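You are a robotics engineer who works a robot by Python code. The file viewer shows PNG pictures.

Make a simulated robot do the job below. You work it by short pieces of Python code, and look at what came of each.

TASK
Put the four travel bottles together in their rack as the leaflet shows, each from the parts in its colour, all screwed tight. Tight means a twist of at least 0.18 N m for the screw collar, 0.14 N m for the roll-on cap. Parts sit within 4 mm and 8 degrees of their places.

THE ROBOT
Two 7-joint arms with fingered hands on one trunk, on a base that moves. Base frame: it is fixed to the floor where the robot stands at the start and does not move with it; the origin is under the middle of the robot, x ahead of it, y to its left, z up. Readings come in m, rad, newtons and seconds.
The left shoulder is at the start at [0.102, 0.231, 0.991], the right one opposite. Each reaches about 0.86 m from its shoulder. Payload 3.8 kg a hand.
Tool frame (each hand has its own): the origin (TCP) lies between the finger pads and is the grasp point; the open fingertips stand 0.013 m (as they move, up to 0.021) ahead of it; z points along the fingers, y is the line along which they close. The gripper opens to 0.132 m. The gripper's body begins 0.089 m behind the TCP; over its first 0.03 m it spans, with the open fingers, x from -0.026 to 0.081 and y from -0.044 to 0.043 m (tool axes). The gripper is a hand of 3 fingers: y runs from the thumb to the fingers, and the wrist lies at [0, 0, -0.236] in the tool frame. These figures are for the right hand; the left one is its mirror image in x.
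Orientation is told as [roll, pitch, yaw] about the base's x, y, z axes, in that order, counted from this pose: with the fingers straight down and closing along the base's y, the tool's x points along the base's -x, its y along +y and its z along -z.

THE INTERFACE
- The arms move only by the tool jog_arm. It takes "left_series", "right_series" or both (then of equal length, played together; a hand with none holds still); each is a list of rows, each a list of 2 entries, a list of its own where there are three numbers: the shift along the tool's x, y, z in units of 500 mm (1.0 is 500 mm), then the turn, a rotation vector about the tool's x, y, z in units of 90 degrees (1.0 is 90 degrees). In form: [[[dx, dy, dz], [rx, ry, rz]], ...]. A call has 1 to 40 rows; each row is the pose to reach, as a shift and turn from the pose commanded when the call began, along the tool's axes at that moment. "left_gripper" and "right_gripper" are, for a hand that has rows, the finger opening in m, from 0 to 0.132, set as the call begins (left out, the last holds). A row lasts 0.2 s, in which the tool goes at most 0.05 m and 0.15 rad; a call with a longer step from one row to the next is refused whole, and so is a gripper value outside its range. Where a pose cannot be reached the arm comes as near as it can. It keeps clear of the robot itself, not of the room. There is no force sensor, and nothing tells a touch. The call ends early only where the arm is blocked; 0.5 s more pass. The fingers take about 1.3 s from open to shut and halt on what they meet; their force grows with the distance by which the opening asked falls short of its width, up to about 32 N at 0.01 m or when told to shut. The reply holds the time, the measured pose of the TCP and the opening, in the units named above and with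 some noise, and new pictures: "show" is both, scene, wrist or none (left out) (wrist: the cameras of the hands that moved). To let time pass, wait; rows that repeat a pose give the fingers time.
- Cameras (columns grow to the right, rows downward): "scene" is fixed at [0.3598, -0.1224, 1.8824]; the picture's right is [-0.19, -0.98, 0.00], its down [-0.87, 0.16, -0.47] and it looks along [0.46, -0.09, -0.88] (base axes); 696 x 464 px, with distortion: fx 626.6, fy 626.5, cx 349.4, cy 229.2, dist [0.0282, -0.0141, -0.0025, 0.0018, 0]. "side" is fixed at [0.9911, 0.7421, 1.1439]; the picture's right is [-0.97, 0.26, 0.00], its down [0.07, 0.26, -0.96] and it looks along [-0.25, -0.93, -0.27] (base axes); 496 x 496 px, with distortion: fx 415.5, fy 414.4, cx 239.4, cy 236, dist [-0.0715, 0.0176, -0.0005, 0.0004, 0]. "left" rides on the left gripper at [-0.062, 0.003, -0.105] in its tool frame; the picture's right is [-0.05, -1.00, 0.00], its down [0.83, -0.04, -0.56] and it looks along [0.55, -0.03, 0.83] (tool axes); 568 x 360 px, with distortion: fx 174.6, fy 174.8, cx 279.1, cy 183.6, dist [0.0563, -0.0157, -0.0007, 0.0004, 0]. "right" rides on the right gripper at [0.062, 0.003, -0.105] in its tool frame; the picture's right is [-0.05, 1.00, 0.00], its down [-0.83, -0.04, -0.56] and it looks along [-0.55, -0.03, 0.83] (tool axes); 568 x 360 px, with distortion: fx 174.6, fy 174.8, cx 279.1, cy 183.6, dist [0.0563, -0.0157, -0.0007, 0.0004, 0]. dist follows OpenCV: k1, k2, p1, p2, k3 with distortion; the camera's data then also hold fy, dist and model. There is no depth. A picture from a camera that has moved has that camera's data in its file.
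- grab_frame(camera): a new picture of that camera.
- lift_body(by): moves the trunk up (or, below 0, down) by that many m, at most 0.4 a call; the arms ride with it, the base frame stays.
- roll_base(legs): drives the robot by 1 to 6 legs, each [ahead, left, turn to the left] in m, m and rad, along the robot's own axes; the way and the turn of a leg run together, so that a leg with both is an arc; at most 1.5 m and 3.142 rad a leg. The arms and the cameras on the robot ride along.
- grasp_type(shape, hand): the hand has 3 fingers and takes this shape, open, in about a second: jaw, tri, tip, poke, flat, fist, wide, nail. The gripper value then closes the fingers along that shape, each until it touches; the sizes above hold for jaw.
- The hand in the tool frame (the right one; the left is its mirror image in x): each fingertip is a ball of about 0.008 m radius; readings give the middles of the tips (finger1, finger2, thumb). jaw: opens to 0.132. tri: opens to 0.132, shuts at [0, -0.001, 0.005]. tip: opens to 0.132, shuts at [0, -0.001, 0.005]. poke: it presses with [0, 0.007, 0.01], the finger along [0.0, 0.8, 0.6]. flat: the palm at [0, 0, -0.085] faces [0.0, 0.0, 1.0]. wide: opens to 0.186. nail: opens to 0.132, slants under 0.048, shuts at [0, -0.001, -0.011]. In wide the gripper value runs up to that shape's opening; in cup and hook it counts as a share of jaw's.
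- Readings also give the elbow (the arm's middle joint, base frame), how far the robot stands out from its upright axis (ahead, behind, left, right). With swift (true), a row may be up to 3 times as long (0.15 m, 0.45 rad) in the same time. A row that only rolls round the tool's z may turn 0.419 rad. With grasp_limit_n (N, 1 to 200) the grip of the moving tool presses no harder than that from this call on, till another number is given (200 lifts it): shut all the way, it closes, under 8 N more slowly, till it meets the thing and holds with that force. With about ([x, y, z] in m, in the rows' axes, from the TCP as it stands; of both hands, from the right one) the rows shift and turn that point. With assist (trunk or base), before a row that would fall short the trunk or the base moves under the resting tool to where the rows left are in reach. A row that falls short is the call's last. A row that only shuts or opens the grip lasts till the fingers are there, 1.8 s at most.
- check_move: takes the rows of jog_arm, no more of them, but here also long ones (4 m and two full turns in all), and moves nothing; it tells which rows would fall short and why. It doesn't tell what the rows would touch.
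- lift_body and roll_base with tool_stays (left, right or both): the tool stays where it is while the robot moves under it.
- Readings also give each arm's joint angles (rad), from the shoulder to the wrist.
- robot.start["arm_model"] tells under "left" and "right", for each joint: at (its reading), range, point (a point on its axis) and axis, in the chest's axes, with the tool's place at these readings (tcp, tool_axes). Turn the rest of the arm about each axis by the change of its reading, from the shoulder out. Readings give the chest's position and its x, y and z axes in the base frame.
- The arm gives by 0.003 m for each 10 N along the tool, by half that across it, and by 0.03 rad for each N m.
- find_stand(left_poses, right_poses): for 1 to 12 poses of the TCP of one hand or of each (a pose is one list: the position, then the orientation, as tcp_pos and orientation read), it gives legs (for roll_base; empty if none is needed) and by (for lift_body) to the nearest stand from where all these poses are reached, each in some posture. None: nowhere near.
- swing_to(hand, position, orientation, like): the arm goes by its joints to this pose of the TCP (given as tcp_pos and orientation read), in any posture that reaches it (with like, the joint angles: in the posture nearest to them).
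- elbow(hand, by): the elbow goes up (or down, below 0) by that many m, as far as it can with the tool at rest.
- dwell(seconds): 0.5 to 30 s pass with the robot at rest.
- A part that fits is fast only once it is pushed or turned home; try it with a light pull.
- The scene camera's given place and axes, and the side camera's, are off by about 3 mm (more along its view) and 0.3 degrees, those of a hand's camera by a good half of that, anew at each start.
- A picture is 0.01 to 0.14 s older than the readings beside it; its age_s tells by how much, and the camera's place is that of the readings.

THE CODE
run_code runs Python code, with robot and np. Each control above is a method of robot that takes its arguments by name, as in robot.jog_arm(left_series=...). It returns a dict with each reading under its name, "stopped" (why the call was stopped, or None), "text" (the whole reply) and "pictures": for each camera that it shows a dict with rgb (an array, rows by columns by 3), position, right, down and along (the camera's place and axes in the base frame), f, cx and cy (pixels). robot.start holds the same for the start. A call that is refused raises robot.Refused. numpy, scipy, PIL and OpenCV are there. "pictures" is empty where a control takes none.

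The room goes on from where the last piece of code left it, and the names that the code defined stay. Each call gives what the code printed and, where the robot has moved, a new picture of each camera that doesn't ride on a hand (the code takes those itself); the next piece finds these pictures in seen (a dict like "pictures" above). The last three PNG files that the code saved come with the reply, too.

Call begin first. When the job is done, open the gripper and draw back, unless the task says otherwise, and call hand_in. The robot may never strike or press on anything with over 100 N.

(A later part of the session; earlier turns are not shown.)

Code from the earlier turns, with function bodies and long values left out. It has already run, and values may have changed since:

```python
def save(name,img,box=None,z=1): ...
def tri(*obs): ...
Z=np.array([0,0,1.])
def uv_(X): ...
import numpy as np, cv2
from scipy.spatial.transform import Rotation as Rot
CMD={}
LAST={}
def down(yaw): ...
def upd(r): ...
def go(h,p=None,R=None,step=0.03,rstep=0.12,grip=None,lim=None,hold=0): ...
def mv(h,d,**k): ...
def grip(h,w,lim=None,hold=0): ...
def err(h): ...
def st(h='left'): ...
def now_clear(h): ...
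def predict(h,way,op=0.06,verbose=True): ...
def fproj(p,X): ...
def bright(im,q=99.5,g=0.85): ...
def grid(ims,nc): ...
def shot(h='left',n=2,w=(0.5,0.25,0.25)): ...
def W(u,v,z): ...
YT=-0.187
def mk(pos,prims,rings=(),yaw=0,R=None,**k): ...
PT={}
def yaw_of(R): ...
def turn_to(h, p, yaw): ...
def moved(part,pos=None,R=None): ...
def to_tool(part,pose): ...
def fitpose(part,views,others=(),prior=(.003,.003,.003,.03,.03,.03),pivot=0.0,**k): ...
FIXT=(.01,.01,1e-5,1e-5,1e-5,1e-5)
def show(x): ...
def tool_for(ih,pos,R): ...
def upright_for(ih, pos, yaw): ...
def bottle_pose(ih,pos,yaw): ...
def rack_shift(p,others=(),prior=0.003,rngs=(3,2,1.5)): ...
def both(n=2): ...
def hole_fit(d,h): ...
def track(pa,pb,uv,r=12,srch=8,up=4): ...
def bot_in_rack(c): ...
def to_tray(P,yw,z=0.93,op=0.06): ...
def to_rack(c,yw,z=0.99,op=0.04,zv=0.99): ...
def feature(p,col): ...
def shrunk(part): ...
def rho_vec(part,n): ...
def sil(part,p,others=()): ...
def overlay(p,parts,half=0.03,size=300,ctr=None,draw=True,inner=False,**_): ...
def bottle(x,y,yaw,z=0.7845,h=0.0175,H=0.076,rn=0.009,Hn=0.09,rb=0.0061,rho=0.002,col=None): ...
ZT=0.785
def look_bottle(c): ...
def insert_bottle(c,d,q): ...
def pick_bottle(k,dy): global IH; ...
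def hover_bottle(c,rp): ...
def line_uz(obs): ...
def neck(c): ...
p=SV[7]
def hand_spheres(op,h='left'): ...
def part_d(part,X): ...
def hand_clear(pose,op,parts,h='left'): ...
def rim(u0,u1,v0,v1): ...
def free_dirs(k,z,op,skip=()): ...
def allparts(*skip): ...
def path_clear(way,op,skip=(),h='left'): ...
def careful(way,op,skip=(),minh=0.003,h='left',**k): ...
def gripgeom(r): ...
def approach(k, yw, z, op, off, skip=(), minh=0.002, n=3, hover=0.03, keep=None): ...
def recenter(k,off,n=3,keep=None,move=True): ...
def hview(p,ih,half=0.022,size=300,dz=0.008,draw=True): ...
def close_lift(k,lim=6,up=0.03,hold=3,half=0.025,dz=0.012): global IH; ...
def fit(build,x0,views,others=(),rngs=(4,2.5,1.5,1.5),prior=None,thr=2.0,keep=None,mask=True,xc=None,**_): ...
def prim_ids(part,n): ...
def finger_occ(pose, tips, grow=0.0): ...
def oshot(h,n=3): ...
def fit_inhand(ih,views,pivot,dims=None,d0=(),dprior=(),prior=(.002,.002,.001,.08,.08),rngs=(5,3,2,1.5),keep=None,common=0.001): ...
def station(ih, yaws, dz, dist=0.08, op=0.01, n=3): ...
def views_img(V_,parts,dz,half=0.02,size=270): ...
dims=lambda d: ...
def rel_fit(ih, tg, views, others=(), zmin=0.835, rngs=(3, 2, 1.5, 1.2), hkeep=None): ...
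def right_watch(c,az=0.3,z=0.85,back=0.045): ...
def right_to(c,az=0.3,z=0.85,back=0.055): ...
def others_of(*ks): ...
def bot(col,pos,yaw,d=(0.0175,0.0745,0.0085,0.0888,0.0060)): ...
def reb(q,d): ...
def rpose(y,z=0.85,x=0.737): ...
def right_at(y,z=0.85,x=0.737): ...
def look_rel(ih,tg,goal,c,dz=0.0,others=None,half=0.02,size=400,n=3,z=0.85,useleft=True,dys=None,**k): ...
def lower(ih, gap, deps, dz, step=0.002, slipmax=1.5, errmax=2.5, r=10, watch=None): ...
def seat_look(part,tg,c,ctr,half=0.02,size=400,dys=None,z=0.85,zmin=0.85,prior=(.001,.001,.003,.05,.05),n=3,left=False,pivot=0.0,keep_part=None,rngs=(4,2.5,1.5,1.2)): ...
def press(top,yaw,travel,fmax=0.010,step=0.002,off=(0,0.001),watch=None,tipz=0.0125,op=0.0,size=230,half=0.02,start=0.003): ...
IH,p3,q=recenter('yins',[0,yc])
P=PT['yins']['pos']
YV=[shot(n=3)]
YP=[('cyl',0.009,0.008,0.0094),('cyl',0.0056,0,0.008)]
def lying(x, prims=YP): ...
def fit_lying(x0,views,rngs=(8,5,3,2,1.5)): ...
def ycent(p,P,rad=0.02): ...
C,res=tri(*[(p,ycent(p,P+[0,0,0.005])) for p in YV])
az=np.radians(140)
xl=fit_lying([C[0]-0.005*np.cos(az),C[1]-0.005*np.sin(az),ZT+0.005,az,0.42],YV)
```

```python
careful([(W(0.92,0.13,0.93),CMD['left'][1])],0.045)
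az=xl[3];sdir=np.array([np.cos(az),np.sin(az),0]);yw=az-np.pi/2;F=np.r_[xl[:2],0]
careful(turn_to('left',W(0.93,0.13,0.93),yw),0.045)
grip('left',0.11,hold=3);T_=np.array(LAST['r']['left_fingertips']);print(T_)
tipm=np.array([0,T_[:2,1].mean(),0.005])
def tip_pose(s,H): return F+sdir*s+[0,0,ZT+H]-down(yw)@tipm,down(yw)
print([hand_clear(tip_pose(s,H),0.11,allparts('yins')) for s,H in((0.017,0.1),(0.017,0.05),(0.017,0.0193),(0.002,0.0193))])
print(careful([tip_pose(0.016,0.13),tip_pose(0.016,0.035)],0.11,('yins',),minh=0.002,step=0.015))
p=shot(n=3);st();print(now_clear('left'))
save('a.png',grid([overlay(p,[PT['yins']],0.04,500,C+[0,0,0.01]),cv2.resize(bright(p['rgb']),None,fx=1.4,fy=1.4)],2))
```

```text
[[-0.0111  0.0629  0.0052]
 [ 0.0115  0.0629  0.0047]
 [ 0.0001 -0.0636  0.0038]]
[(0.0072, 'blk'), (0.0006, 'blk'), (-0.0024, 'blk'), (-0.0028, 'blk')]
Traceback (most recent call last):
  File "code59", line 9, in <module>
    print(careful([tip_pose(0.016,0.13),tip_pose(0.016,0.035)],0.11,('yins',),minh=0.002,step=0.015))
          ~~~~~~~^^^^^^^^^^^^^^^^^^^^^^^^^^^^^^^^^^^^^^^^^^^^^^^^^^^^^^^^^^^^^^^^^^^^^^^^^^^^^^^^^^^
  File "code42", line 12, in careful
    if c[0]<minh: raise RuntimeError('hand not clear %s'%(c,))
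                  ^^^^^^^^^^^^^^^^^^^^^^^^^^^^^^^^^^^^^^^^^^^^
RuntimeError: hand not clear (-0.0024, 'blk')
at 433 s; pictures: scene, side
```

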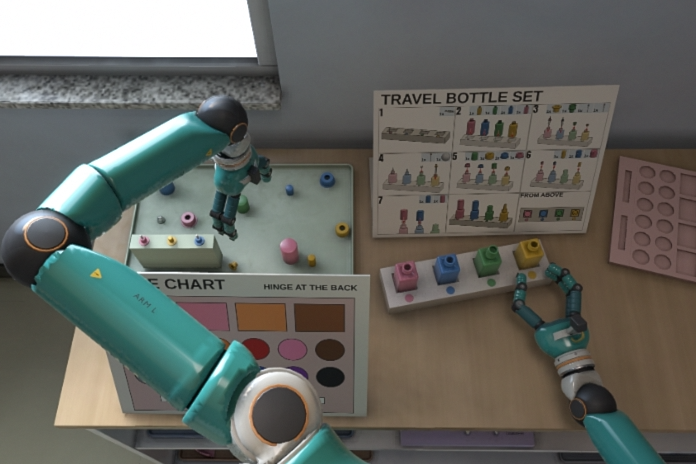

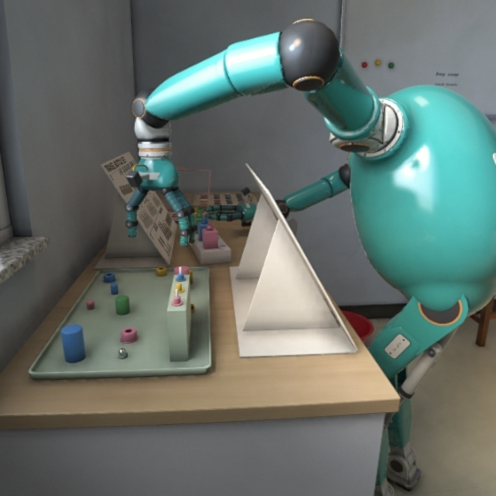

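```python
grip('left',0.024,hold=3)
yw=az+np.pi/2-2*np.pi
careful(turn_to('left',W(0.92,0.13,0.92),yw),0.024)
g0=F+sdir*0.0065
print(careful([(g0+[0,0,0.9],down(yw)),(g0+[0,0,0.83],down(yw))],0.024,('yins',),minh=0.002))
print(careful([(g0+[0,0,0.8008],down(yw))],0.024,('yins',),minh=0.0015,step=0.008))
p=shot(n=3);q,x=fitpose(PT['yins'],[p],prior=FIXT);print(show(x),fit.info,show(to_tool(q,p['pose'])['pos']));st()
save('a.png',grid([overlay(p,[q],0.03,450,C)],2))
```

```text
(0.0146, 'blk')
(0.0044, 'rimF')
[-0.03  0.03  0.    0.    0.    0.  ] ([86], 0.16) [-0.06  6.36  9.58]
left cmd [0.8887 0.0079 0.8008] ori [ 0.     0.    -2.254] err mm [-0.1 -1.2 -0.3] mrad [-2. -1.  3.] open 0.0228 q [1.801, 2.279, -2.18, 1.981, -1.491, 0.895, -2.89] elb [0.7271, 0.1769, 1.2232]
at 445 s; pictures: scene, side, a.png
```

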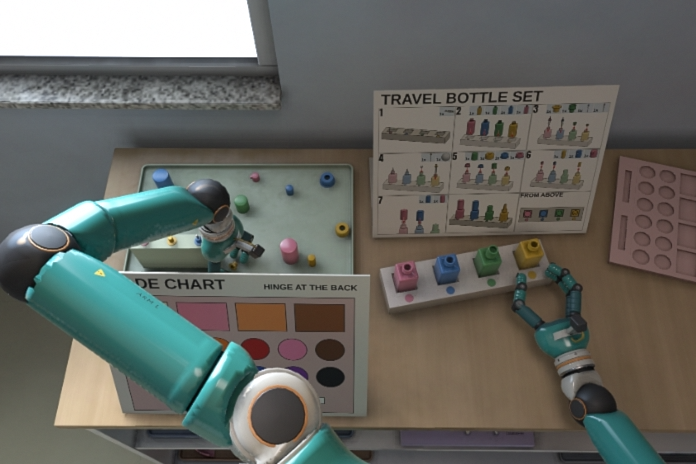

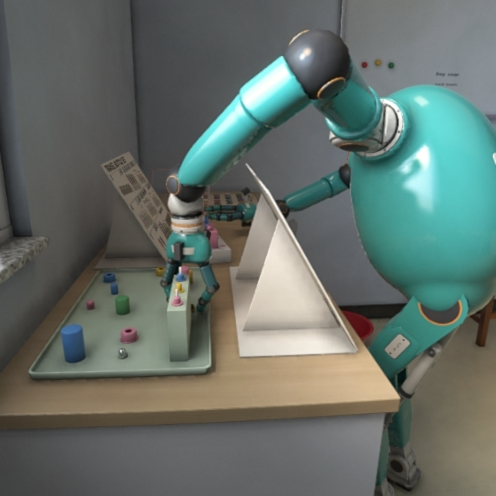

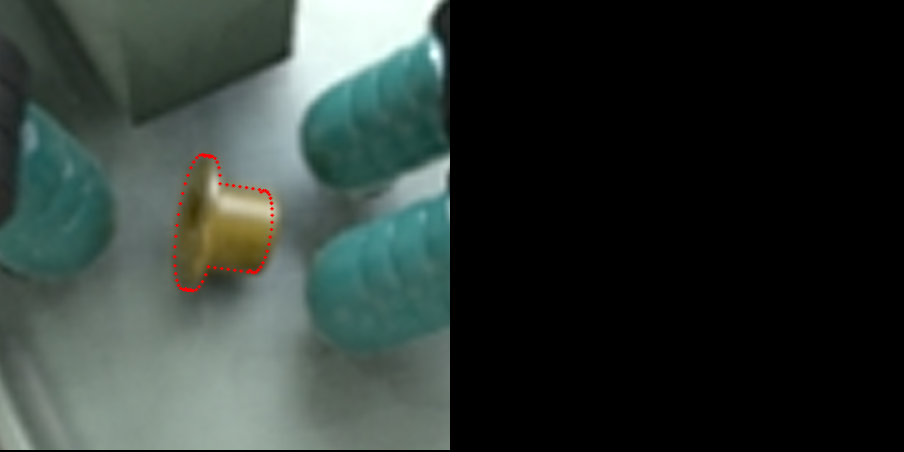

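```python
ims=[]
for op in (0.016,0.012,0.008,0.004,0.0):
    print(op,grip('left',op,lim=3,hold=1),LAST['r']['left_fingertips'],err('left')[0].round(1));ims.append(overlay(shot(n=2),[],0.022,280,C,draw=False))
save('a.png',grid(ims,5))
```

```text
0.016 0.017 [[-0.0121, 0.0158, 0.0048], [0.012, 0.0157, 0.0052], [0.0003, -0.0161, 0.0042]] [-0.1 -1.2  0. ]
0.012 0.0122 [[-0.0122, 0.0144, 0.0056], [0.0123, 0.0153, 0.0053], [-0.0006, -0.0151, 0.0036]] [-0.1 -1.2  0. ]
0.008 0.0082 [[-0.0118, 0.0127, 0.0061], [0.0116, 0.0115, 0.0054], [0.0005, -0.0129, 0.0045]] [-0.1 -1.2  0. ]
0.004 0.0037 [[-0.0118, 0.0087, 0.0053], [0.0119, 0.0101, 0.0049], [0.0, -0.0107, 0.0039]] [-0.1 -1.2  0. ]
0.0 0.0 [[-0.0118, 0.0083, 0.0044], [0.0118, 0.0073, 0.0059], [-0.0002, -0.0074, 0.0032]] [-0.2 -1.2  0. ]
at 451 s; pictures: scene, side, a.png
```

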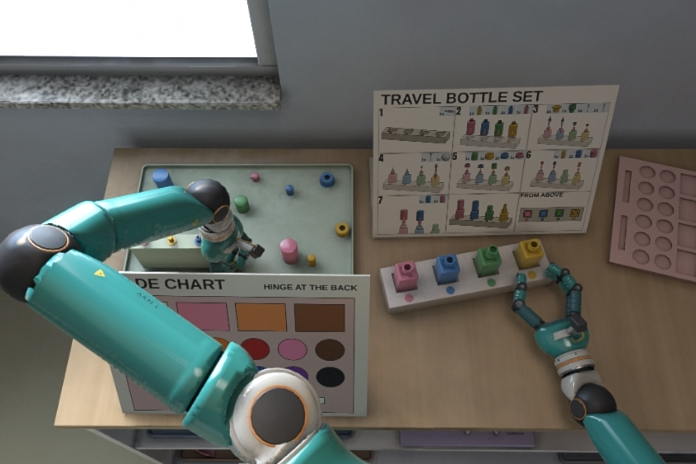

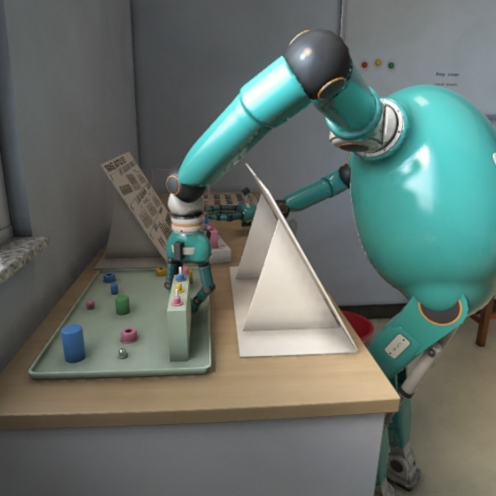

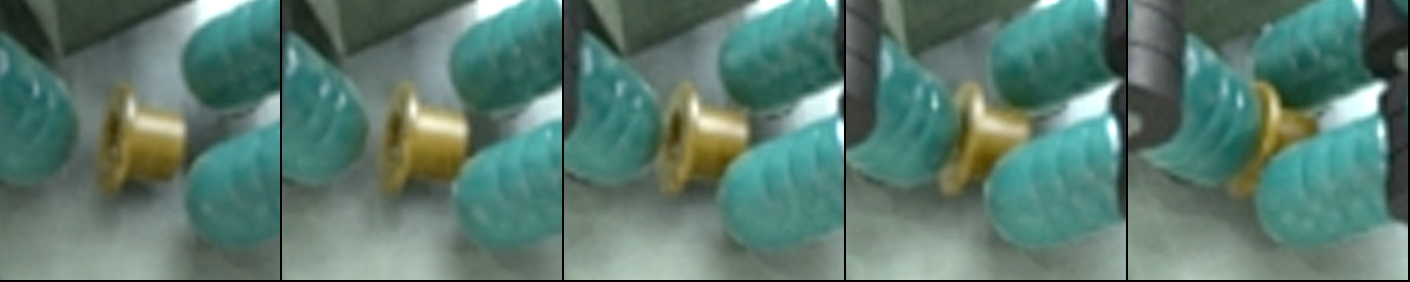

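```python
mv('left',[0,0,0.003],step=0.001);p=shot(n=2);ims=[overlay(p,[],0.022,280,CMD['left'][0]-[0,0,0.008],draw=False)];print(LAST['r']['left_fingertips'])
print(careful(turn_to('left',W(0.94,0.125,0.8038),np.radians(-110)),0.004,('yins',),step=0.01,rstep=0.05))
mv('left',[0,0,-0.003],step=0.001);c=CMD['left'][0]-[0,0,0.008];ims.append(overlay(shot(n=2),[],0.022,280,c,draw=False))
for op in (0.005,0.010,0.03):
    grip('left',op,hold=1);p=shot(n=2);ims.append(overlay(p,[],0.022,280,c,draw=False))
YV=[p];mv('left',[0,0,0.035],step=0.01);grip('left',0.06,hold=1)
for a in (-110,-40,20):
    careful(turn_to('left',CMD['left'][0],np.radians(a)),0.06,('yins',));YV.append(shot(n=2))
C,res=tri(*[(p,ycent(p,c,0.03)) for p in YV]);print(C,res)
az=np.radians(160)
xl=fit_lying([C[0]-0.005*np.cos(az),C[1]-0.005*np.sin(az),ZT+0.006,az,0.3],YV);PT['yins']=lying(xl)
save('a.png',grid(ims+[overlay(p,[PT['yins']],0.022,280,C) for p in YV],5))
```

```text
[[-0.0118, 0.0083, 0.0044], [0.0118, 0.0073, 0.0059], [0.0002, -0.006, 0.0053]]
(0.012, 'blk')
[ 0.9485 -0.0515  0.7912] [0.0004 0.0002 0.0003 0.0002]
[ 0.9526 -0.054   0.7897  2.6658  0.3814] [0.946  0.124  0.7897] [152.7375  21.8512] ([85, 83, 105, 84], 0.2)
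at 465 s; pictures: scene, side, a.png
```

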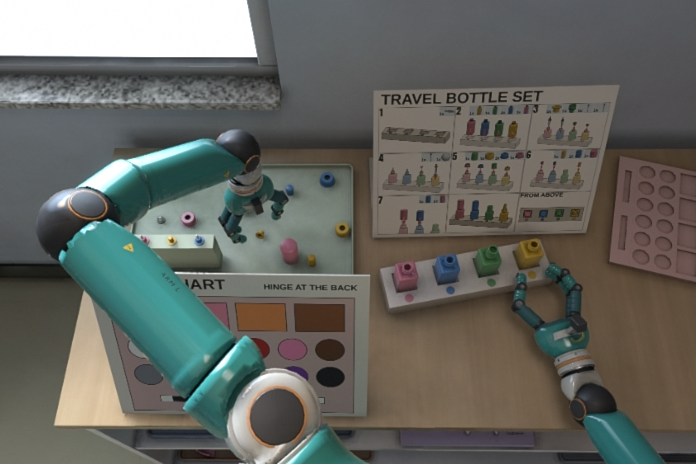

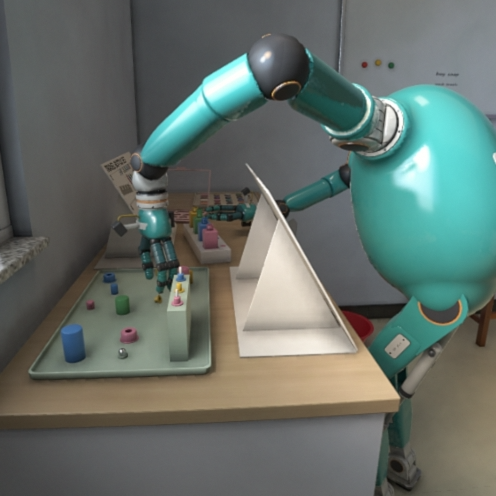

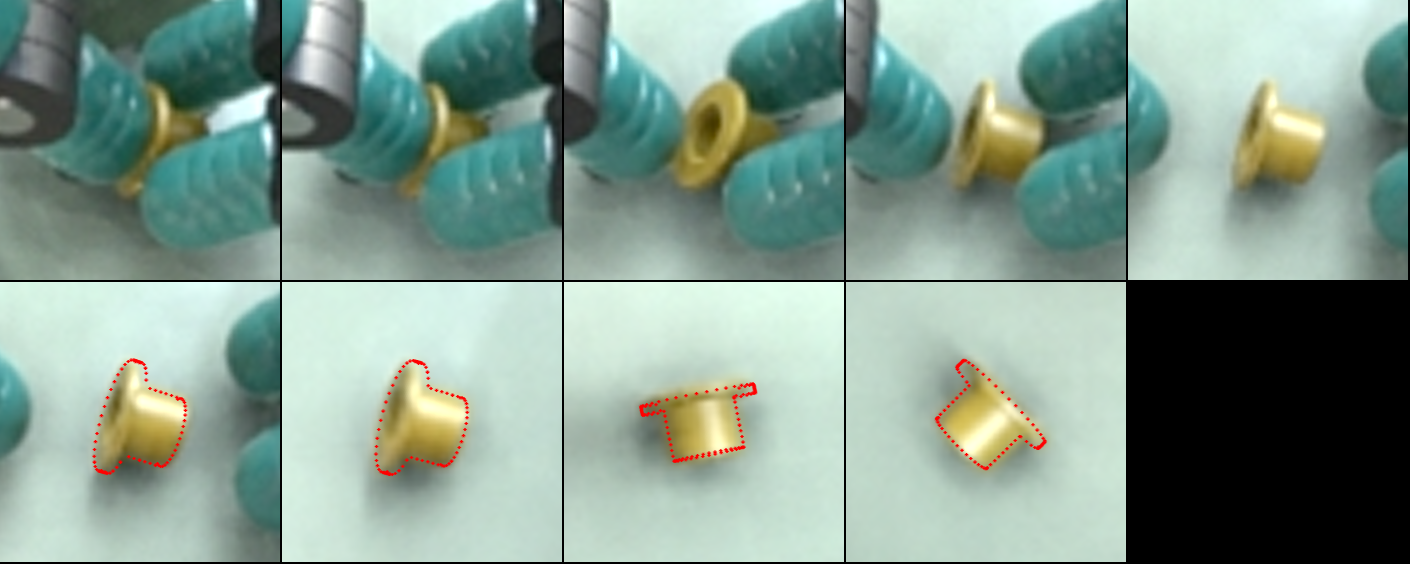

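```python
az=xl[3];sdir=np.array([np.cos(az),np.sin(az),0]);yw=az-np.pi/2;F=np.r_[xl[:2],0]
careful(turn_to('left',CMD['left'][0]+[0,0,0.04],yw),0.06,('yins',))
grip('left',0.11,hold=3);T_=np.array(LAST['r']['left_fingertips']);print(T_)
tipm=np.array([0,0.0628,0.005])
def tip_pose(s,H): return F+sdir*s+[0,0,0.7845+H]-down(yw)@tipm,down(yw)
print(careful([tip_pose(0.017,0.09),tip_pose(0.017,0.035)],0.11,('yins',),minh=0.002,step=0.015))
print(careful([tip_pose(0.017,0.0195)],0.11,('yins',),minh=0.002,step=0.005))
ims=[overlay(shot(n=2),[PT['yins']],0.025,280,C+[0,0,0.004])]
for s in (0.012,0.010,0.008,0.006,0.0045,0.003):
    go('left',*tip_pose(s,0.0195),step=0.002);ims.append(overlay(shot(n=1),[],0.025,280,C+[0,0,0.004],draw=False));print(s,err('left')[0].round(1),LAST['r']['left_fingertips'][:2])
save('a.png',grid(ims,4))
```

```text
[[-0.0122  0.063   0.006 ]
 [ 0.0113  0.0628  0.0045]
 [-0.0003 -0.0646  0.004 ]]
(0.0159, 'bhead')
(0.0078, 'bhead')
0.012 [ 0.6 -0.4  1.2] [[-0.0122, 0.063, 0.006], [0.0113, 0.0628, 0.0045]]
0.01 [ 0.8 -0.5  0.4] [[-0.0122, 0.063, 0.006], [0.0113, 0.0628, 0.0045]]
0.008 [0.1 0.5 0.5] [[-0.0122, 0.063, 0.006], [0.0113, 0.0628, 0.0045]]
0.006 [-0.4  0.1  0.5] [[-0.0122, 0.063, 0.006], [0.0113, 0.0628, 0.0045]]
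0.0045 [0.8 0.7 0.9] [[-0.0122, 0.063, 0.006], [0.0113, 0.0628, 0.0045]]
0.003 [0.8 1.2 1. ] [[-0.0122, 0.063, 0.006], [0.0113, 0.0628, 0.0045]]
at 476 s; pictures: scene, side, a.png
```

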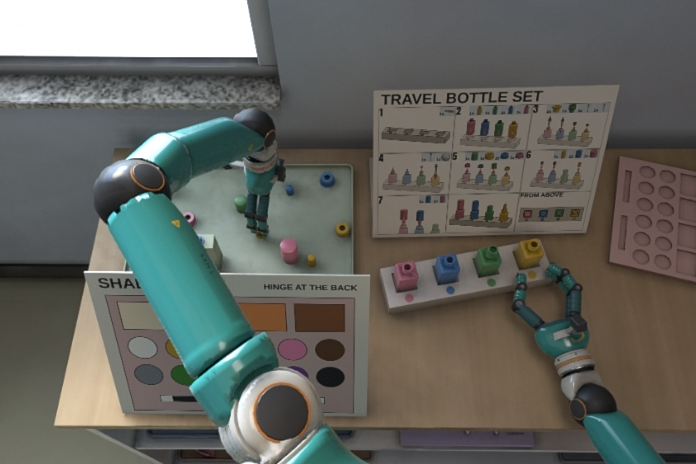

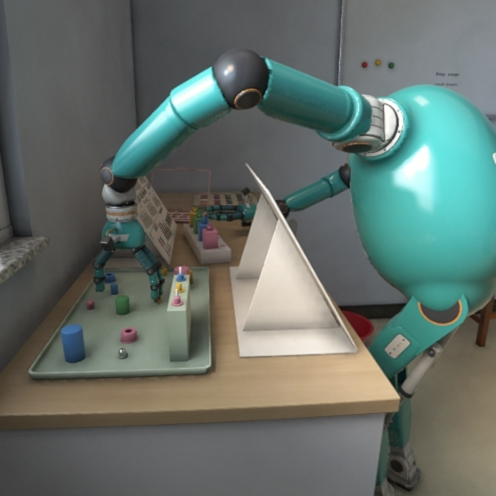

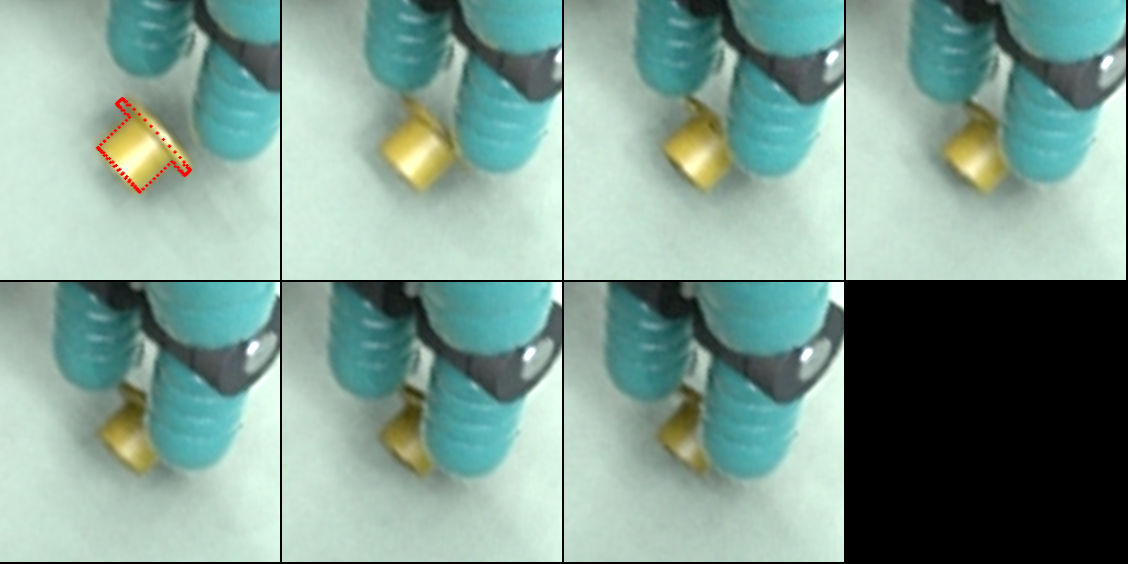

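```python
go('left',*tip_pose(0.003,0.026),step=0.004);go('left',*tip_pose(0.019,0.026),step=0.006);go('left',*tip_pose(0.019,0.017),step=0.004)
ims=[overlay(shot(n=2),[PT['yins']],0.025,280,C+[0,0,0.004])]
for s in (0.014,0.012,0.010,0.008,0.006,0.0045,0.003):
    go('left',*tip_pose(s,0.017),step=0.002);ims.append(overlay(shot(n=1),[],0.025,280,C+[0,0,0.004],draw=False));print(s,err('left')[0].round(1),LAST['r']['left_fingertips'][:2])
save('a.png',grid(ims,4))
```

```text
0.014 [ 0.6  0.6 -0.1] [[-0.0122, 0.063, 0.006], [0.0113, 0.0628, 0.0045]]
0.012 [ 1.6 -0.5  0.5] [[-0.0122, 0.063, 0.006], [0.0113, 0.0628, 0.0045]]
0.01 [-1.1 -0.4  0.6] [[-0.0122, 0.063, 0.006], [0.0113, 0.0628, 0.0045]]
0.008 [0.7 0.7 0.2] [[-0.0122, 0.063, 0.006], [0.0113, 0.0628, 0.0045]]
0.006 [0.4 0.6 0.2] [[-0.0122, 0.063, 0.006], [0.0113, 0.0628, 0.0045]]
0.0045 [ 1.5 -0.2  0.3] [[-0.0122, 0.063, 0.006], [0.0113, 0.0628, 0.0045]]
0.003 [0.2 0.4 0.5] [[-0.0122, 0.063, 0.006], [0.0113, 0.0628, 0.0045]]
at 482 s; pictures: scene, side, a.png
```

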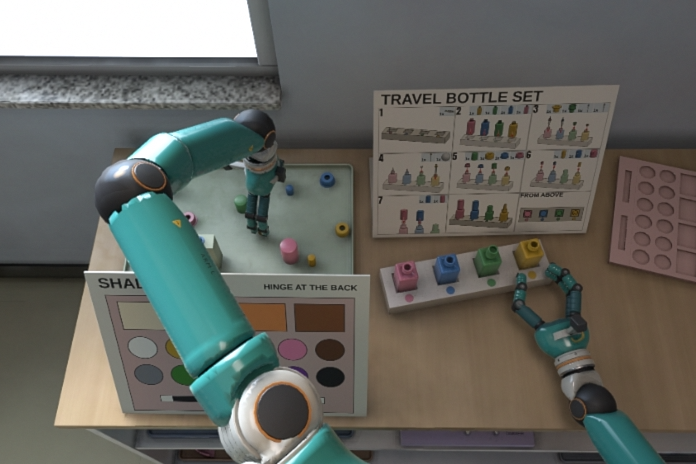

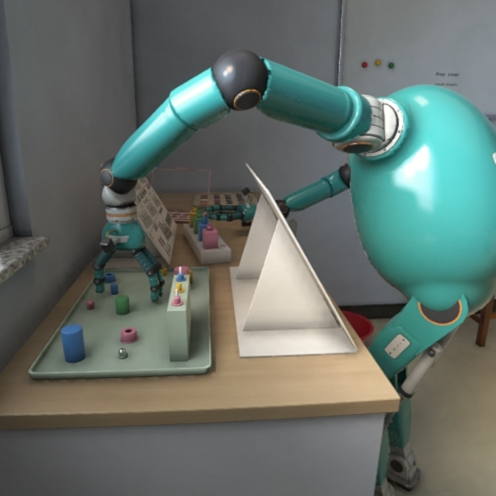

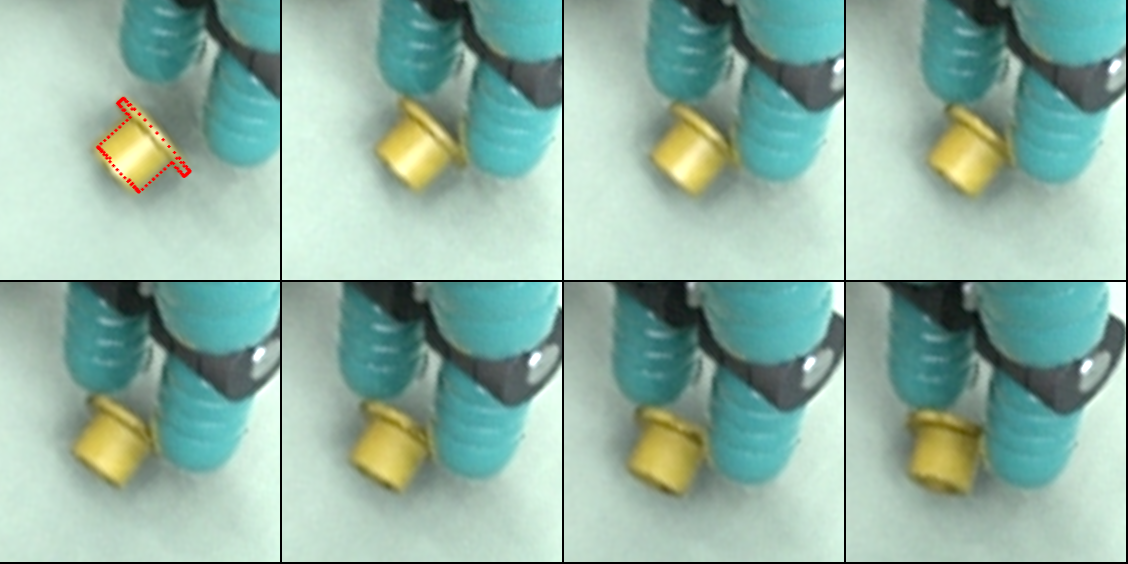

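```python
go('left',*tip_pose(0.008,0.022),step=0.004);mv('left',[0,0,0.035],step=0.015)
def locate_lying(c,az0,yaws=(40,-20,-80),z=0.845):
    global YV,C
    YV=[]
    for a in yaws:
        careful(turn_to('left',np.r_[c[:2],z],np.radians(a)),0.06,('yins',));YV.append(shot(n=2))
    C,res=tri(*[(p,ycent(p,c,0.03)) for p in YV]);print(C,res);best=None
    for az in az0+np.array([0,0.5,-0.5]):
        x=fit_lying([C[0]-0.005*np.cos(az),C[1]-0.005*np.sin(az),0.7898,az,0.37],YV);sc_=sum(fit.info[0])/(0.2+fit.info[1])
        if best is None or sc_>best[0]: best=(sc_,x)
    return best[1]
mv('left',[0,0,0.02]);grip('left',0.06,hold=2)
xl=locate_lying(C-sdir*0.01,az+0.5);PT['yins']=lying(xl)
save('a.png',grid([overlay(p,[PT['yins']],0.022,280,C) for p in YV],5))
```

```text
[ 0.9554 -0.0564  0.7912] [0.0002 0.0006 0.0004]
[ 0.96   -0.0568  0.7893  3.1474  0.436 ] [0.9538 0.1226 0.7893] [180.3317  24.9818] ([86, 87, 84], 0.19)
[ 0.96   -0.0567  0.7893  3.1545  0.438 ] [0.9538 0.1226 0.7893] [180.7398  25.0972] ([84, 86, 84], 0.2)
[ 0.96   -0.0568  0.7893  3.1501  0.4365] [0.9538 0.1226 0.7893] [180.4902  25.0118] ([84, 84, 84], 0.2)
at 492 s; pictures: scene, side, a.png
```

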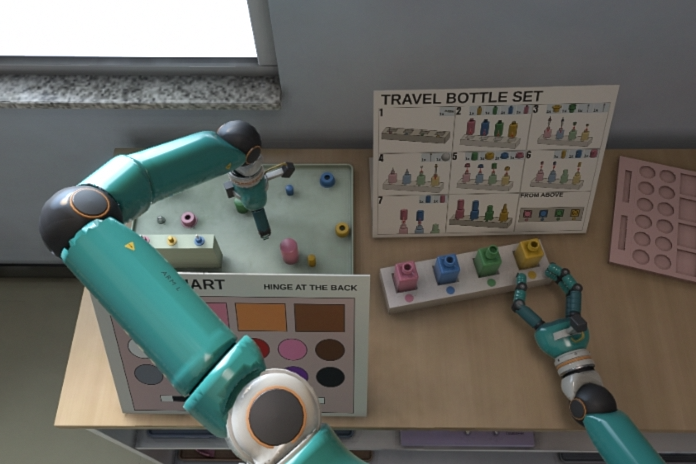

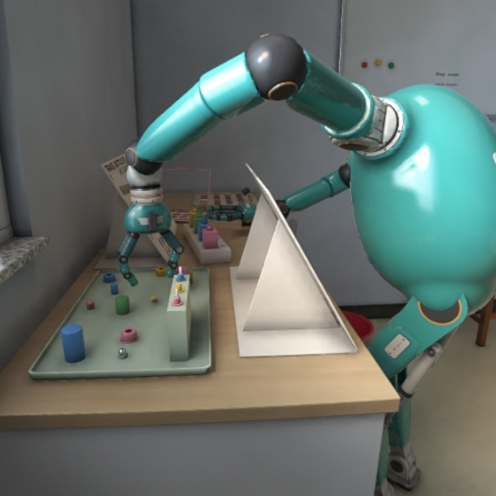

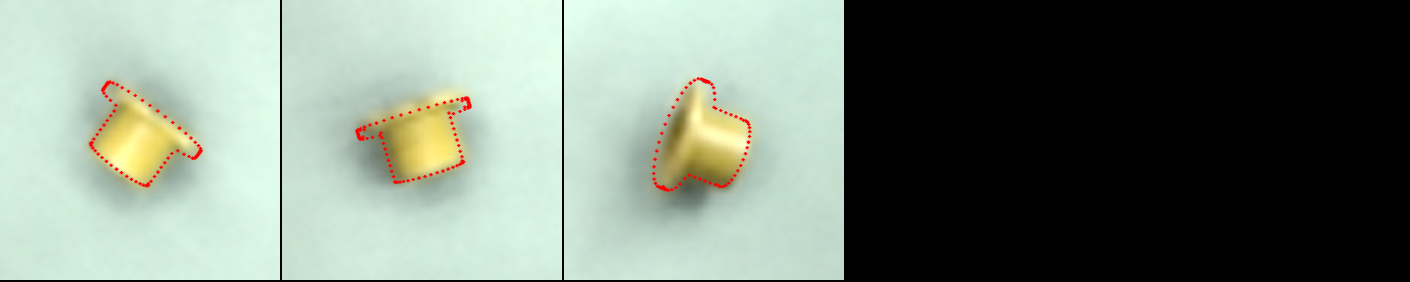

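```python
az=xl[3];sdir=np.array([np.cos(az),np.sin(az),0]);yw=az-np.radians(21.5)
q=PT['yins'];FC=q['pos']+q['R'][:,2]*0.0087;print(FC)
PIN=np.array([0.006,-0.0003,0.0045])
def pin_pose(q,zt):
    FC=q['pos']+q['R'][:,2]*0.0087;t=np.r_[(FC-sdir*0.0008)[:2],0];R=down(yw);return np.r_[(t-R@PIN)[:2],zt],R
careful(turn_to('left',np.r_[FC[:2],0.85],yw),0.06,('yins',));grip('left',0.028,hold=2)
print(careful([pin_pose(q,0.83),pin_pose(q,0.8025)],0.028,('yins',),step=0.008))
p=shot(n=3);q2,x=fitpose(q,[p],prior=FIXT);print(show(x),fit.info,show(p['pose'][0]-CMD['left'][0]))
q2=moved(q2,q2['pos']-np.r_[(p['pose'][0]-CMD['left'][0])[:2],0])
go('left',*pin_pose(q2,0.7994),step=0.002);grip('left',0.021,hold=1)
p=shot(n=3);q3,x=fitpose(q,[p],prior=FIXT);ih=to_tool(q3,p['pose']);print(show(ih['pos']+ih['R'][:,2]*0.0087),fit.info,LAST['r']['left_fingertips']);st()
save('a.png',grid([overlay(p,[q3]+[mk(p['pose'][0]+p['pose'][1]@t,[('sph',0.008,0,0)]) for t in LAST['r']['left_fingertips']],0.03,500,FC)],2))
```

```text
[ 0.9521 -0.0568  0.7929]
Traceback (most recent call last):
  File "code66", line 8, in <module>
    print(careful([pin_pose(q,0.83),pin_pose(q,0.8025)],0.028,('yins',),step=0.008))
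          ~~~~~~~^^^^^^^^^^^^^^^^^^^^^^^^^^^^^^^^^^^^^^^^^^^^^^^^^^^^^^^^^^^^^^^^^^
  File "code42", line 12, in careful
    if c[0]<minh: raise RuntimeError('hand not clear %s'%(c,))
                  ^^^^^^^^^^^^^^^^^^^^^^^^^^^^^^^^^^^^^^^^^^^^
RuntimeError: hand not clear (0.0019, 'pcap')
at 500 s; pictures: scene, side
```

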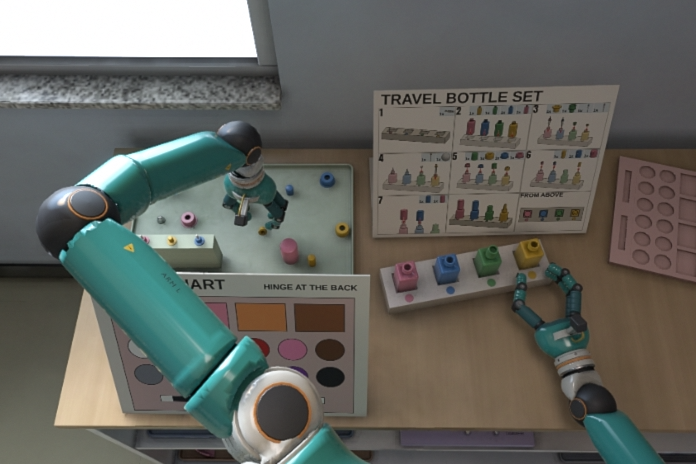

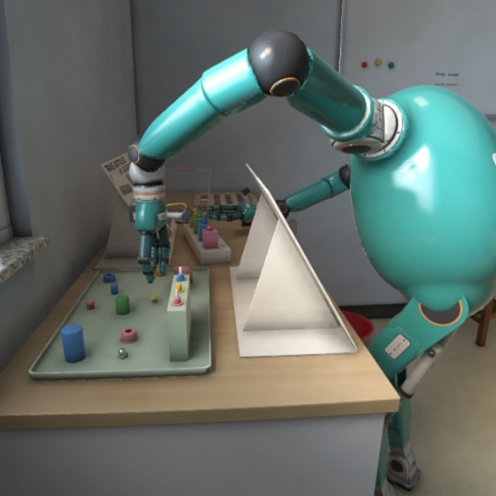

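```python
grip('left',0.022,hold=2)
print(careful([pin_pose(q,0.83),pin_pose(q,0.8025)],0.022,('yins',),step=0.008,minh=0.002))
p=shot(n=3);q2,x=fitpose(q,[p],prior=FIXT);print(show(x),fit.info,show(p['pose'][0]-CMD['left'][0]))
q2=moved(q2,q2['pos']-np.r_[(p['pose'][0]-CMD['left'][0])[:2],0])
go('left',*pin_pose(q2,0.7994),step=0.002)
p=shot(n=3);q3,x=fitpose(q,[p],prior=FIXT);ih=to_tool(q3,p['pose']);print(show(ih['pos']+ih['R'][:,2]*0.0087),fit.info,LAST['r']['left_fingertips']);st()
save('a.png',grid([overlay(p,[q3]+[mk(p['pose'][0]+p['pose'][1]@t,[('sph',0.008,0,0)]) for t in LAST['r']['left_fingertips']],0.03,500,FC)],2))
```

```text
(0.0034, 'pcap')
[ 0.08  0.63  0.    0.   -0.    0.  ] ([73], 0.14) [0.41 0.19 0.18]
[ 5.9  -0.31  6.78] ([72], 0.12) [[-0.012, 0.0196, 0.0054], [0.0124, 0.0191, 0.0052], [-0.0003, -0.0199, 0.0043]]
left cmd [ 0.9469 -0.0545  0.7994] ori [0.    0.    2.772] err mm [-1.1 -0.   0.8] mrad [ 1.  2. -0.] open 0.0234 q [1.6, 2.023, -1.948, 1.772, -1.311, 0.88, 2.119] elb [0.7814, 0.1133, 1.2204]
at 505 s; pictures: scene, side, a.png
```

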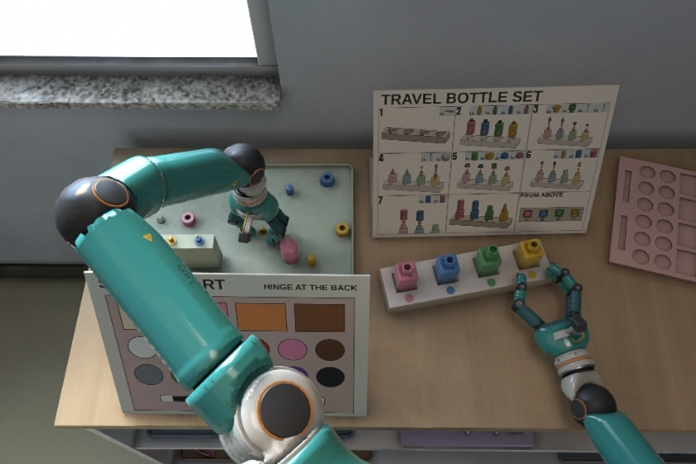

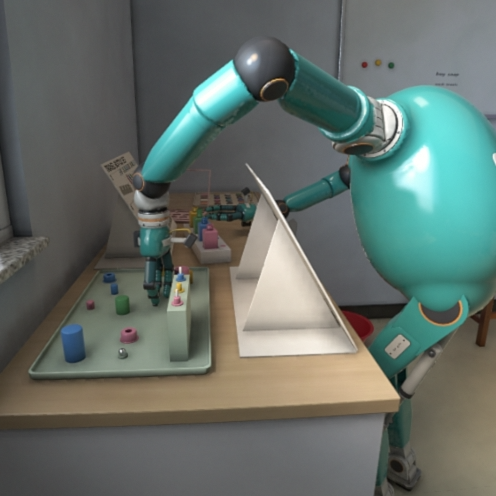

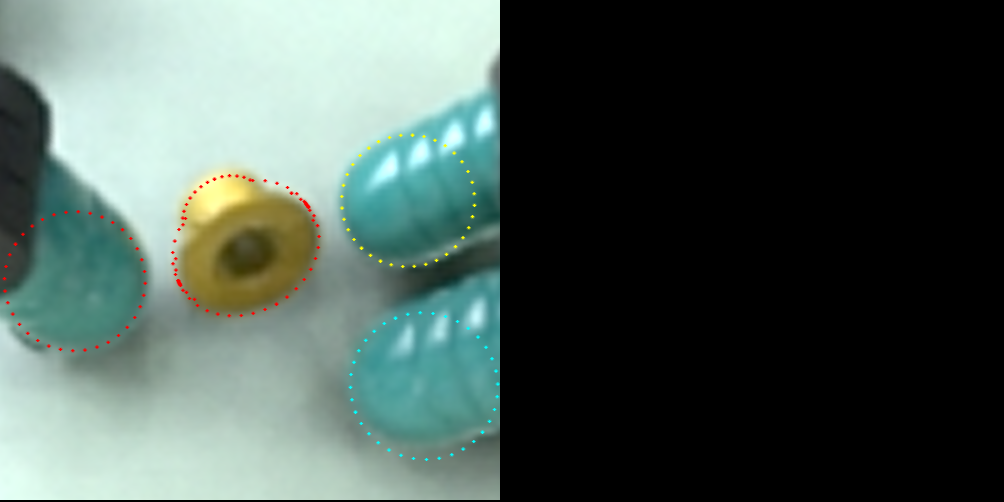

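```python
ims=[]
for op in (0.018,0.0145,0.011):
    print(op,grip('left',op,lim=3,hold=1),LAST['r']['left_fingertips'],err('left')[0].round(1));ims.append(overlay(shot(n=2),[],0.025,300,FC,draw=False))
upd(robot.dwell(seconds=2));print(LAST['r']['left_fingertips']);ims.append(overlay(shot(n=2),[],0.025,300,FC,draw=False))
save('a.png',grid(ims,5))
```

```text
0.018 0.017 [[-0.0122, 0.0168, 0.006], [0.012, 0.0169, 0.0059], [-0.0009, -0.0182, 0.0037]] [-1.1 -0.1  0.9]
0.0145 0.0144 [[-0.0123, 0.0151, 0.0069], [0.0118, 0.0161, 0.0045], [-0.0006, -0.0162, 0.0043]] [-1.1 -0.1  0.8]
0.011 0.0143 [[-0.011, 0.0115, 0.0042], [0.0122, 0.0148, 0.0052], [0.0001, -0.0133, 0.0039]] [-1.1 -0.1  0.8]
[[-0.011, 0.0115, 0.0042], [0.0122, 0.0148, 0.0052], [0.0001, -0.0133, 0.0039]]
at 509 s; pictures: scene, side, a.png
```

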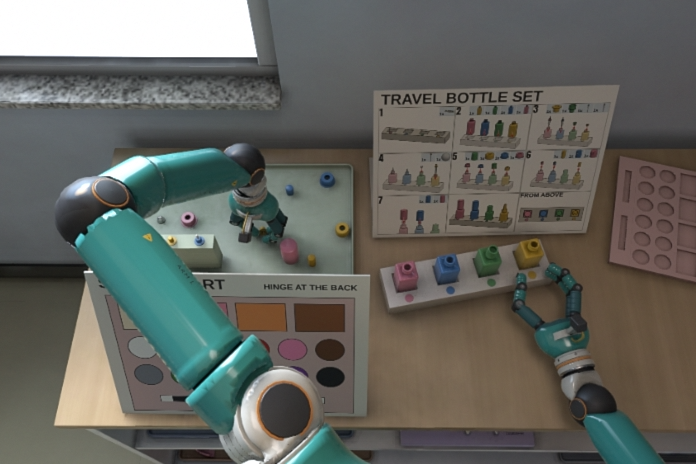

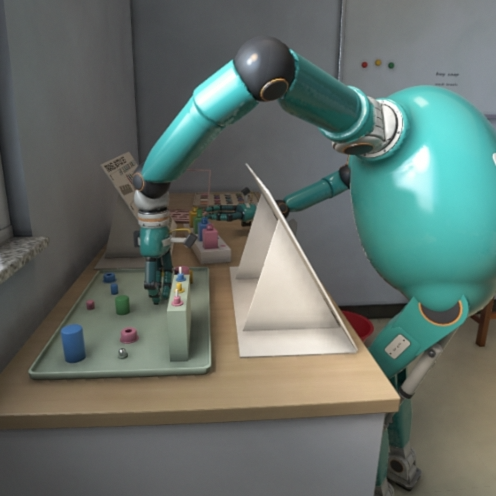

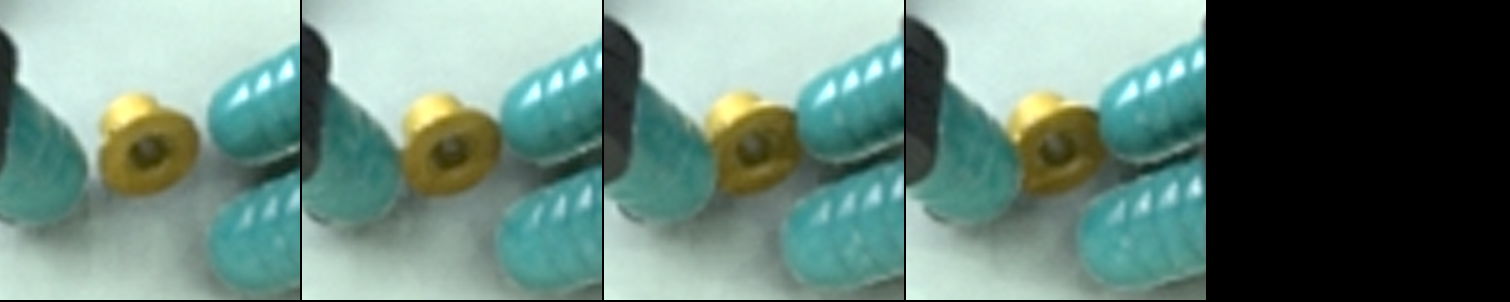

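```python
ref=shot(n=2);uvf=fproj(ref,FC)[0]
q3,x=fitpose(q3,[oshot('left',3)],pivot=0.0087,prior=(.002,.002,.0005,.1,.1,.1));IH=to_tool(q3,ref['pose']);print(show(x),fit.info,show(IH['pos']+IH['R'][:,2]*0.0087),IH['R'][:,2])
mv('left',[0,0,0.003],step=0.001);upd(robot.dwell(seconds=2));print(track(ref,shot(n=1),uvf,r=8,up=8,srch=4),LAST['r']['left_fingertips'])
fc_t=IH['pos']+IH['R'][:,2]*0.0087
spot=W(0.965,0.115,0)
def fc_pose(zc,R): return spot+[0,0,zc]-R@fc_t,R
Rv=down(np.radians(57));a=Rv@IH['R'][:,2];ax=np.cross(a,Z);tot=np.arcsin(np.linalg.norm(ax));ax/=np.linalg.norm(ax);print(np.degrees(tot),ax)
floor=mk(W(0.97,0.16,0.77),[('rbox',0.14,0,0.0143)],yaw=YT,ry=0.21)
for t in (0,20,35,45,55,65):
    ps=fc_pose(0.7843+0.0105,Rot.from_rotvec(ax*np.radians(t)).as_matrix()@Rv);print(t,hand_clear(ps,0.012,allparts('yins')),hand_clear(ps,0.012,{'floor':floor}))
o=predict('left',[fc_pose(0.80,down(np.radians(110))),fc_pose(0.80,Rv)]+[fc_pose(0.80,Rot.from_rotvec(ax*np.radians(t)).as_matrix()@Rv) for t in (30,50,60)],0.012)
print(path_clear([fc_pose(0.7965,CMD['left'][1]),fc_pose(0.7965,Rv)],0.012,('yins',)))
```

```text
[-0.03 -0.27  0.27  1.3   7.2  -0.06] ([34], 0.23) [ 5.97 -0.07  6.53] [-0.8404  0.3317 -0.4286]
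(array([0., 0.]), 0.99) [[-0.011, 0.0115, 0.0042], [0.0122, 0.0148, 0.0052], [0.0001, -0.0133, 0.0039]]
64.6225770004554 [ 0.9801 -0.1987  0.    ]
0 (0.0326, 'gcap') (0.0015, 'floor')
20 (0.0256, 'pcap') (0.0022, 'floor')
35 (0.0145, 'pcap') (0.0029, 'floor')
45 (0.0079, 'pcap') (0.003, 'floor')
55 (0.0038, 'pcap') (0.003, 'floor')
65 (0.002, 'pcap') (0.0027, 'floor')
[ 0.9675 -0.0607  0.8065] (0.077, 'chart', 'fore') ikerr 0.0000 [ 1.63  1.99 -1.95  1.68 -1.26  0.92  1.2 ] [0.787 0.104 1.215]
[ 0.9728 -0.0613  0.8065] (0.083, 'chart', 'fore') ikerr 0.0000 [ 1.64  1.98 -1.96  1.66 -1.25  0.93  0.26] [0.789 0.101 1.214]
[ 0.972  -0.0652  0.8084] (0.078, 'chart', 'upper') ikerr 0.0000 [ 1.69  1.71 -1.96  1.65 -1.63  1.35  0.71] [0.826 0.025 1.192]
[ 0.9714 -0.0681  0.8085] (0.023, 'leaf', 'fore') ikerr 0.0000 [ 1.68  1.46 -2.02  1.53 -1.69  1.6   0.83] [ 0.84  -0.047  1.163]
[ 0.9711 -0.0695  0.8081] (0.0, 'leaf', 'fore') ikerr 0.0000 [ 1.65  1.33 -2.06  1.43 -1.7   1.7   0.86] [ 0.841 -0.083  1.142]
(0.0119, 'pcap')
at 512 s; pictures: scene, side
```

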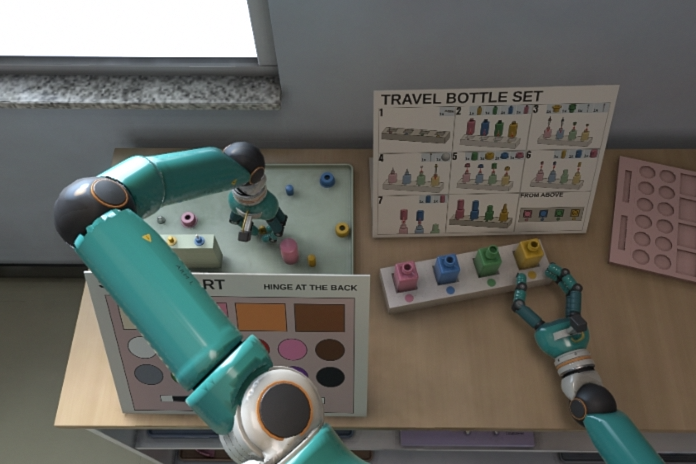

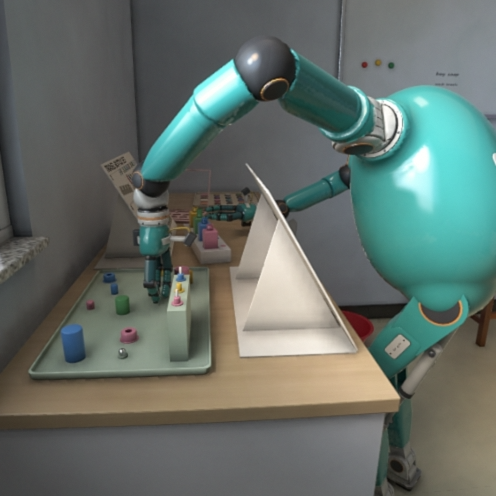

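```python
spot=W(0.962,0.135,0)
Rt=Rot.from_rotvec(ax*np.radians(50)).as_matrix()@Rv
way=[fc_pose(0.7975,CMD['left'][1]),fc_pose(0.7975,down(np.radians(110))),fc_pose(0.7975,Rv),fc_pose(0.7975,Rt)]
print(careful(way,0.02,('yins',),step=0.01,rstep=0.07));LAST['yaw']=np.radians(57)
print(track(ref,shot(n=1),uvf,r=8,up=8,srch=4),LAST['r']['left_fingertips'],now_clear('left'))
go('left',*fc_pose(0.7843+0.0100,Rt),step=0.001);print(err('left'))
c=spot+[0,0,0.792];ims=[overlay(shot(n=2),[],0.025,300,c,draw=False)]
for op in (0.0145,0.018,0.024):
    print(op,grip('left',op,hold=1),LAST['r']['left_fingertips']);ims.append(overlay(shot(n=2),[],0.025,300,c,draw=False))
save('a.png',grid(ims,5))
```

```text
Traceback (most recent call last):
  File "code70", line 5, in <module>
    print(careful(way,0.02,('yins',),step=0.01,rstep=0.07));LAST['yaw']=np.radians(57)
          ~~~~~~~^^^^^^^^^^^^^^^^^^^^^^^^^^^^^^^^^^^^^^^^^
  File "code42", line 12, in careful
    if c[0]<minh: raise RuntimeError('hand not clear %s'%(c,))
                  ^^^^^^^^^^^^^^^^^^^^^^^^^^^^^^^^^^^^^^^^^^^^
RuntimeError: hand not clear (0.0005, 'gcap')
at 512 s; pictures: none, as the robot has not moved
```

```python
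best=[]
for u in (0.945,0.955,0.965,0.975):
  for v in (0.11,0.12,0.13):
    spot=W(u,v,0);way=[fc_pose(0.7975,CMD['left'][1]),fc_pose(0.7975,down(np.radians(110))),fc_pose(0.7975,Rv),fc_pose(0.7975,Rt)]
    best.append((min(path_clear(way,0.012,('yins',)),hand_clear(fc_pose(0.7943,Rt),0.024,allparts('yins'))),u,v))
best.sort(reverse=True);print(best[:5])
spot=W(best[0][1],best[0][2],0);way=[fc_pose(0.7975,CMD['left'][1]),fc_pose(0.7975,down(np.radians(110))),fc_pose(0.7975,Rv),fc_pose(0.7975,Rt)]
o=predict('left',way,0.02);assert best[0][0][0]>0.004 and o[-1][0][0]>0.012
print(careful(way,0.012,('yins',),step=0.01,rstep=0.07));LAST['yaw']=np.radians(57)
print(track(ref,shot(n=1),uvf,r=8,up=8,srch=4),LAST['r']['left_fingertips'],now_clear('left'))
go('left',*fc_pose(0.7843+0.0100,Rt),step=0.001);print(err('left'))
c=spot+[0,0,0.792];ims=[overlay(shot(n=2),[],0.025,300,c,draw=False)]
for op in (0.0145,0.018,0.024):
    print(op,grip('left',op,hold=1),LAST['r']['left_fingertips']);ims.append(overlay(shot(n=2),[],0.025,300,c,draw=False))
save('a.png',grid(ims,5))
```

```text
[((0.006, 'pcap'), 0.965, 0.12), ((0.006, 'bhead'), 0.975, 0.11), ((0.0047, 'gcap'), 0.975, 0.12), ((0.0045, 'pcap'), 0.955, 0.13), ((0.0038, 'gcap'), 0.965, 0.13)]
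[ 0.9649 -0.0593  0.804 ] (0.082, 'chart', 'fore') ikerr 0.0000 [ 1.61  1.99 -1.94  1.69 -1.26  0.91  2.06] [0.786 0.105 1.216]
[ 0.9684 -0.0558  0.804 ] (0.082, 'chart', 'fore') ikerr 0.0000 [ 1.62  1.99 -1.95  1.67 -1.25  0.91  1.19] [0.786 0.105 1.215]
[ 0.9737 -0.0563  0.804 ] (0.082, 'chart', 'fore') ikerr 0.0000 [ 1.63  1.98 -1.97  1.65 -1.24  0.92  0.25] [0.789 0.102 1.214]
[ 0.9723 -0.0632  0.806 ] (0.025, 'leaf', 'fore') ikerr 0.0000 [ 1.68  1.47 -2.03  1.53 -1.69  1.58  0.83] [ 0.84  -0.045  1.163]
(0.0084, 'pcap')
(array([-1.62, -1.5 ]), 0.29) [[-0.011, 0.0115, 0.0042], [0.012, 0.0144, 0.0061], [-0.0007, -0.014, 0.0041]] (0.022, 'leaf', 'fore')
(array([-0.6037,  0.1981,  0.5275]), array([-2.2653,  3.6381,  2.0352]))
0.0145 0.0142 [[-0.011, 0.0115, 0.0042], [0.0112, 0.0152, 0.0054], [0.0003, -0.0148, 0.0042]]
0.018 0.0181 [[-0.0123, 0.016, 0.005], [0.0121, 0.0177, 0.0055], [0.0001, -0.0187, 0.0041]]
0.024 0.0238 [[-0.0121, 0.0204, 0.0047], [0.0119, 0.0197, 0.0048], [0.0001, -0.0197, 0.0039]]
at 526 s; pictures: scene, side, a.png
```

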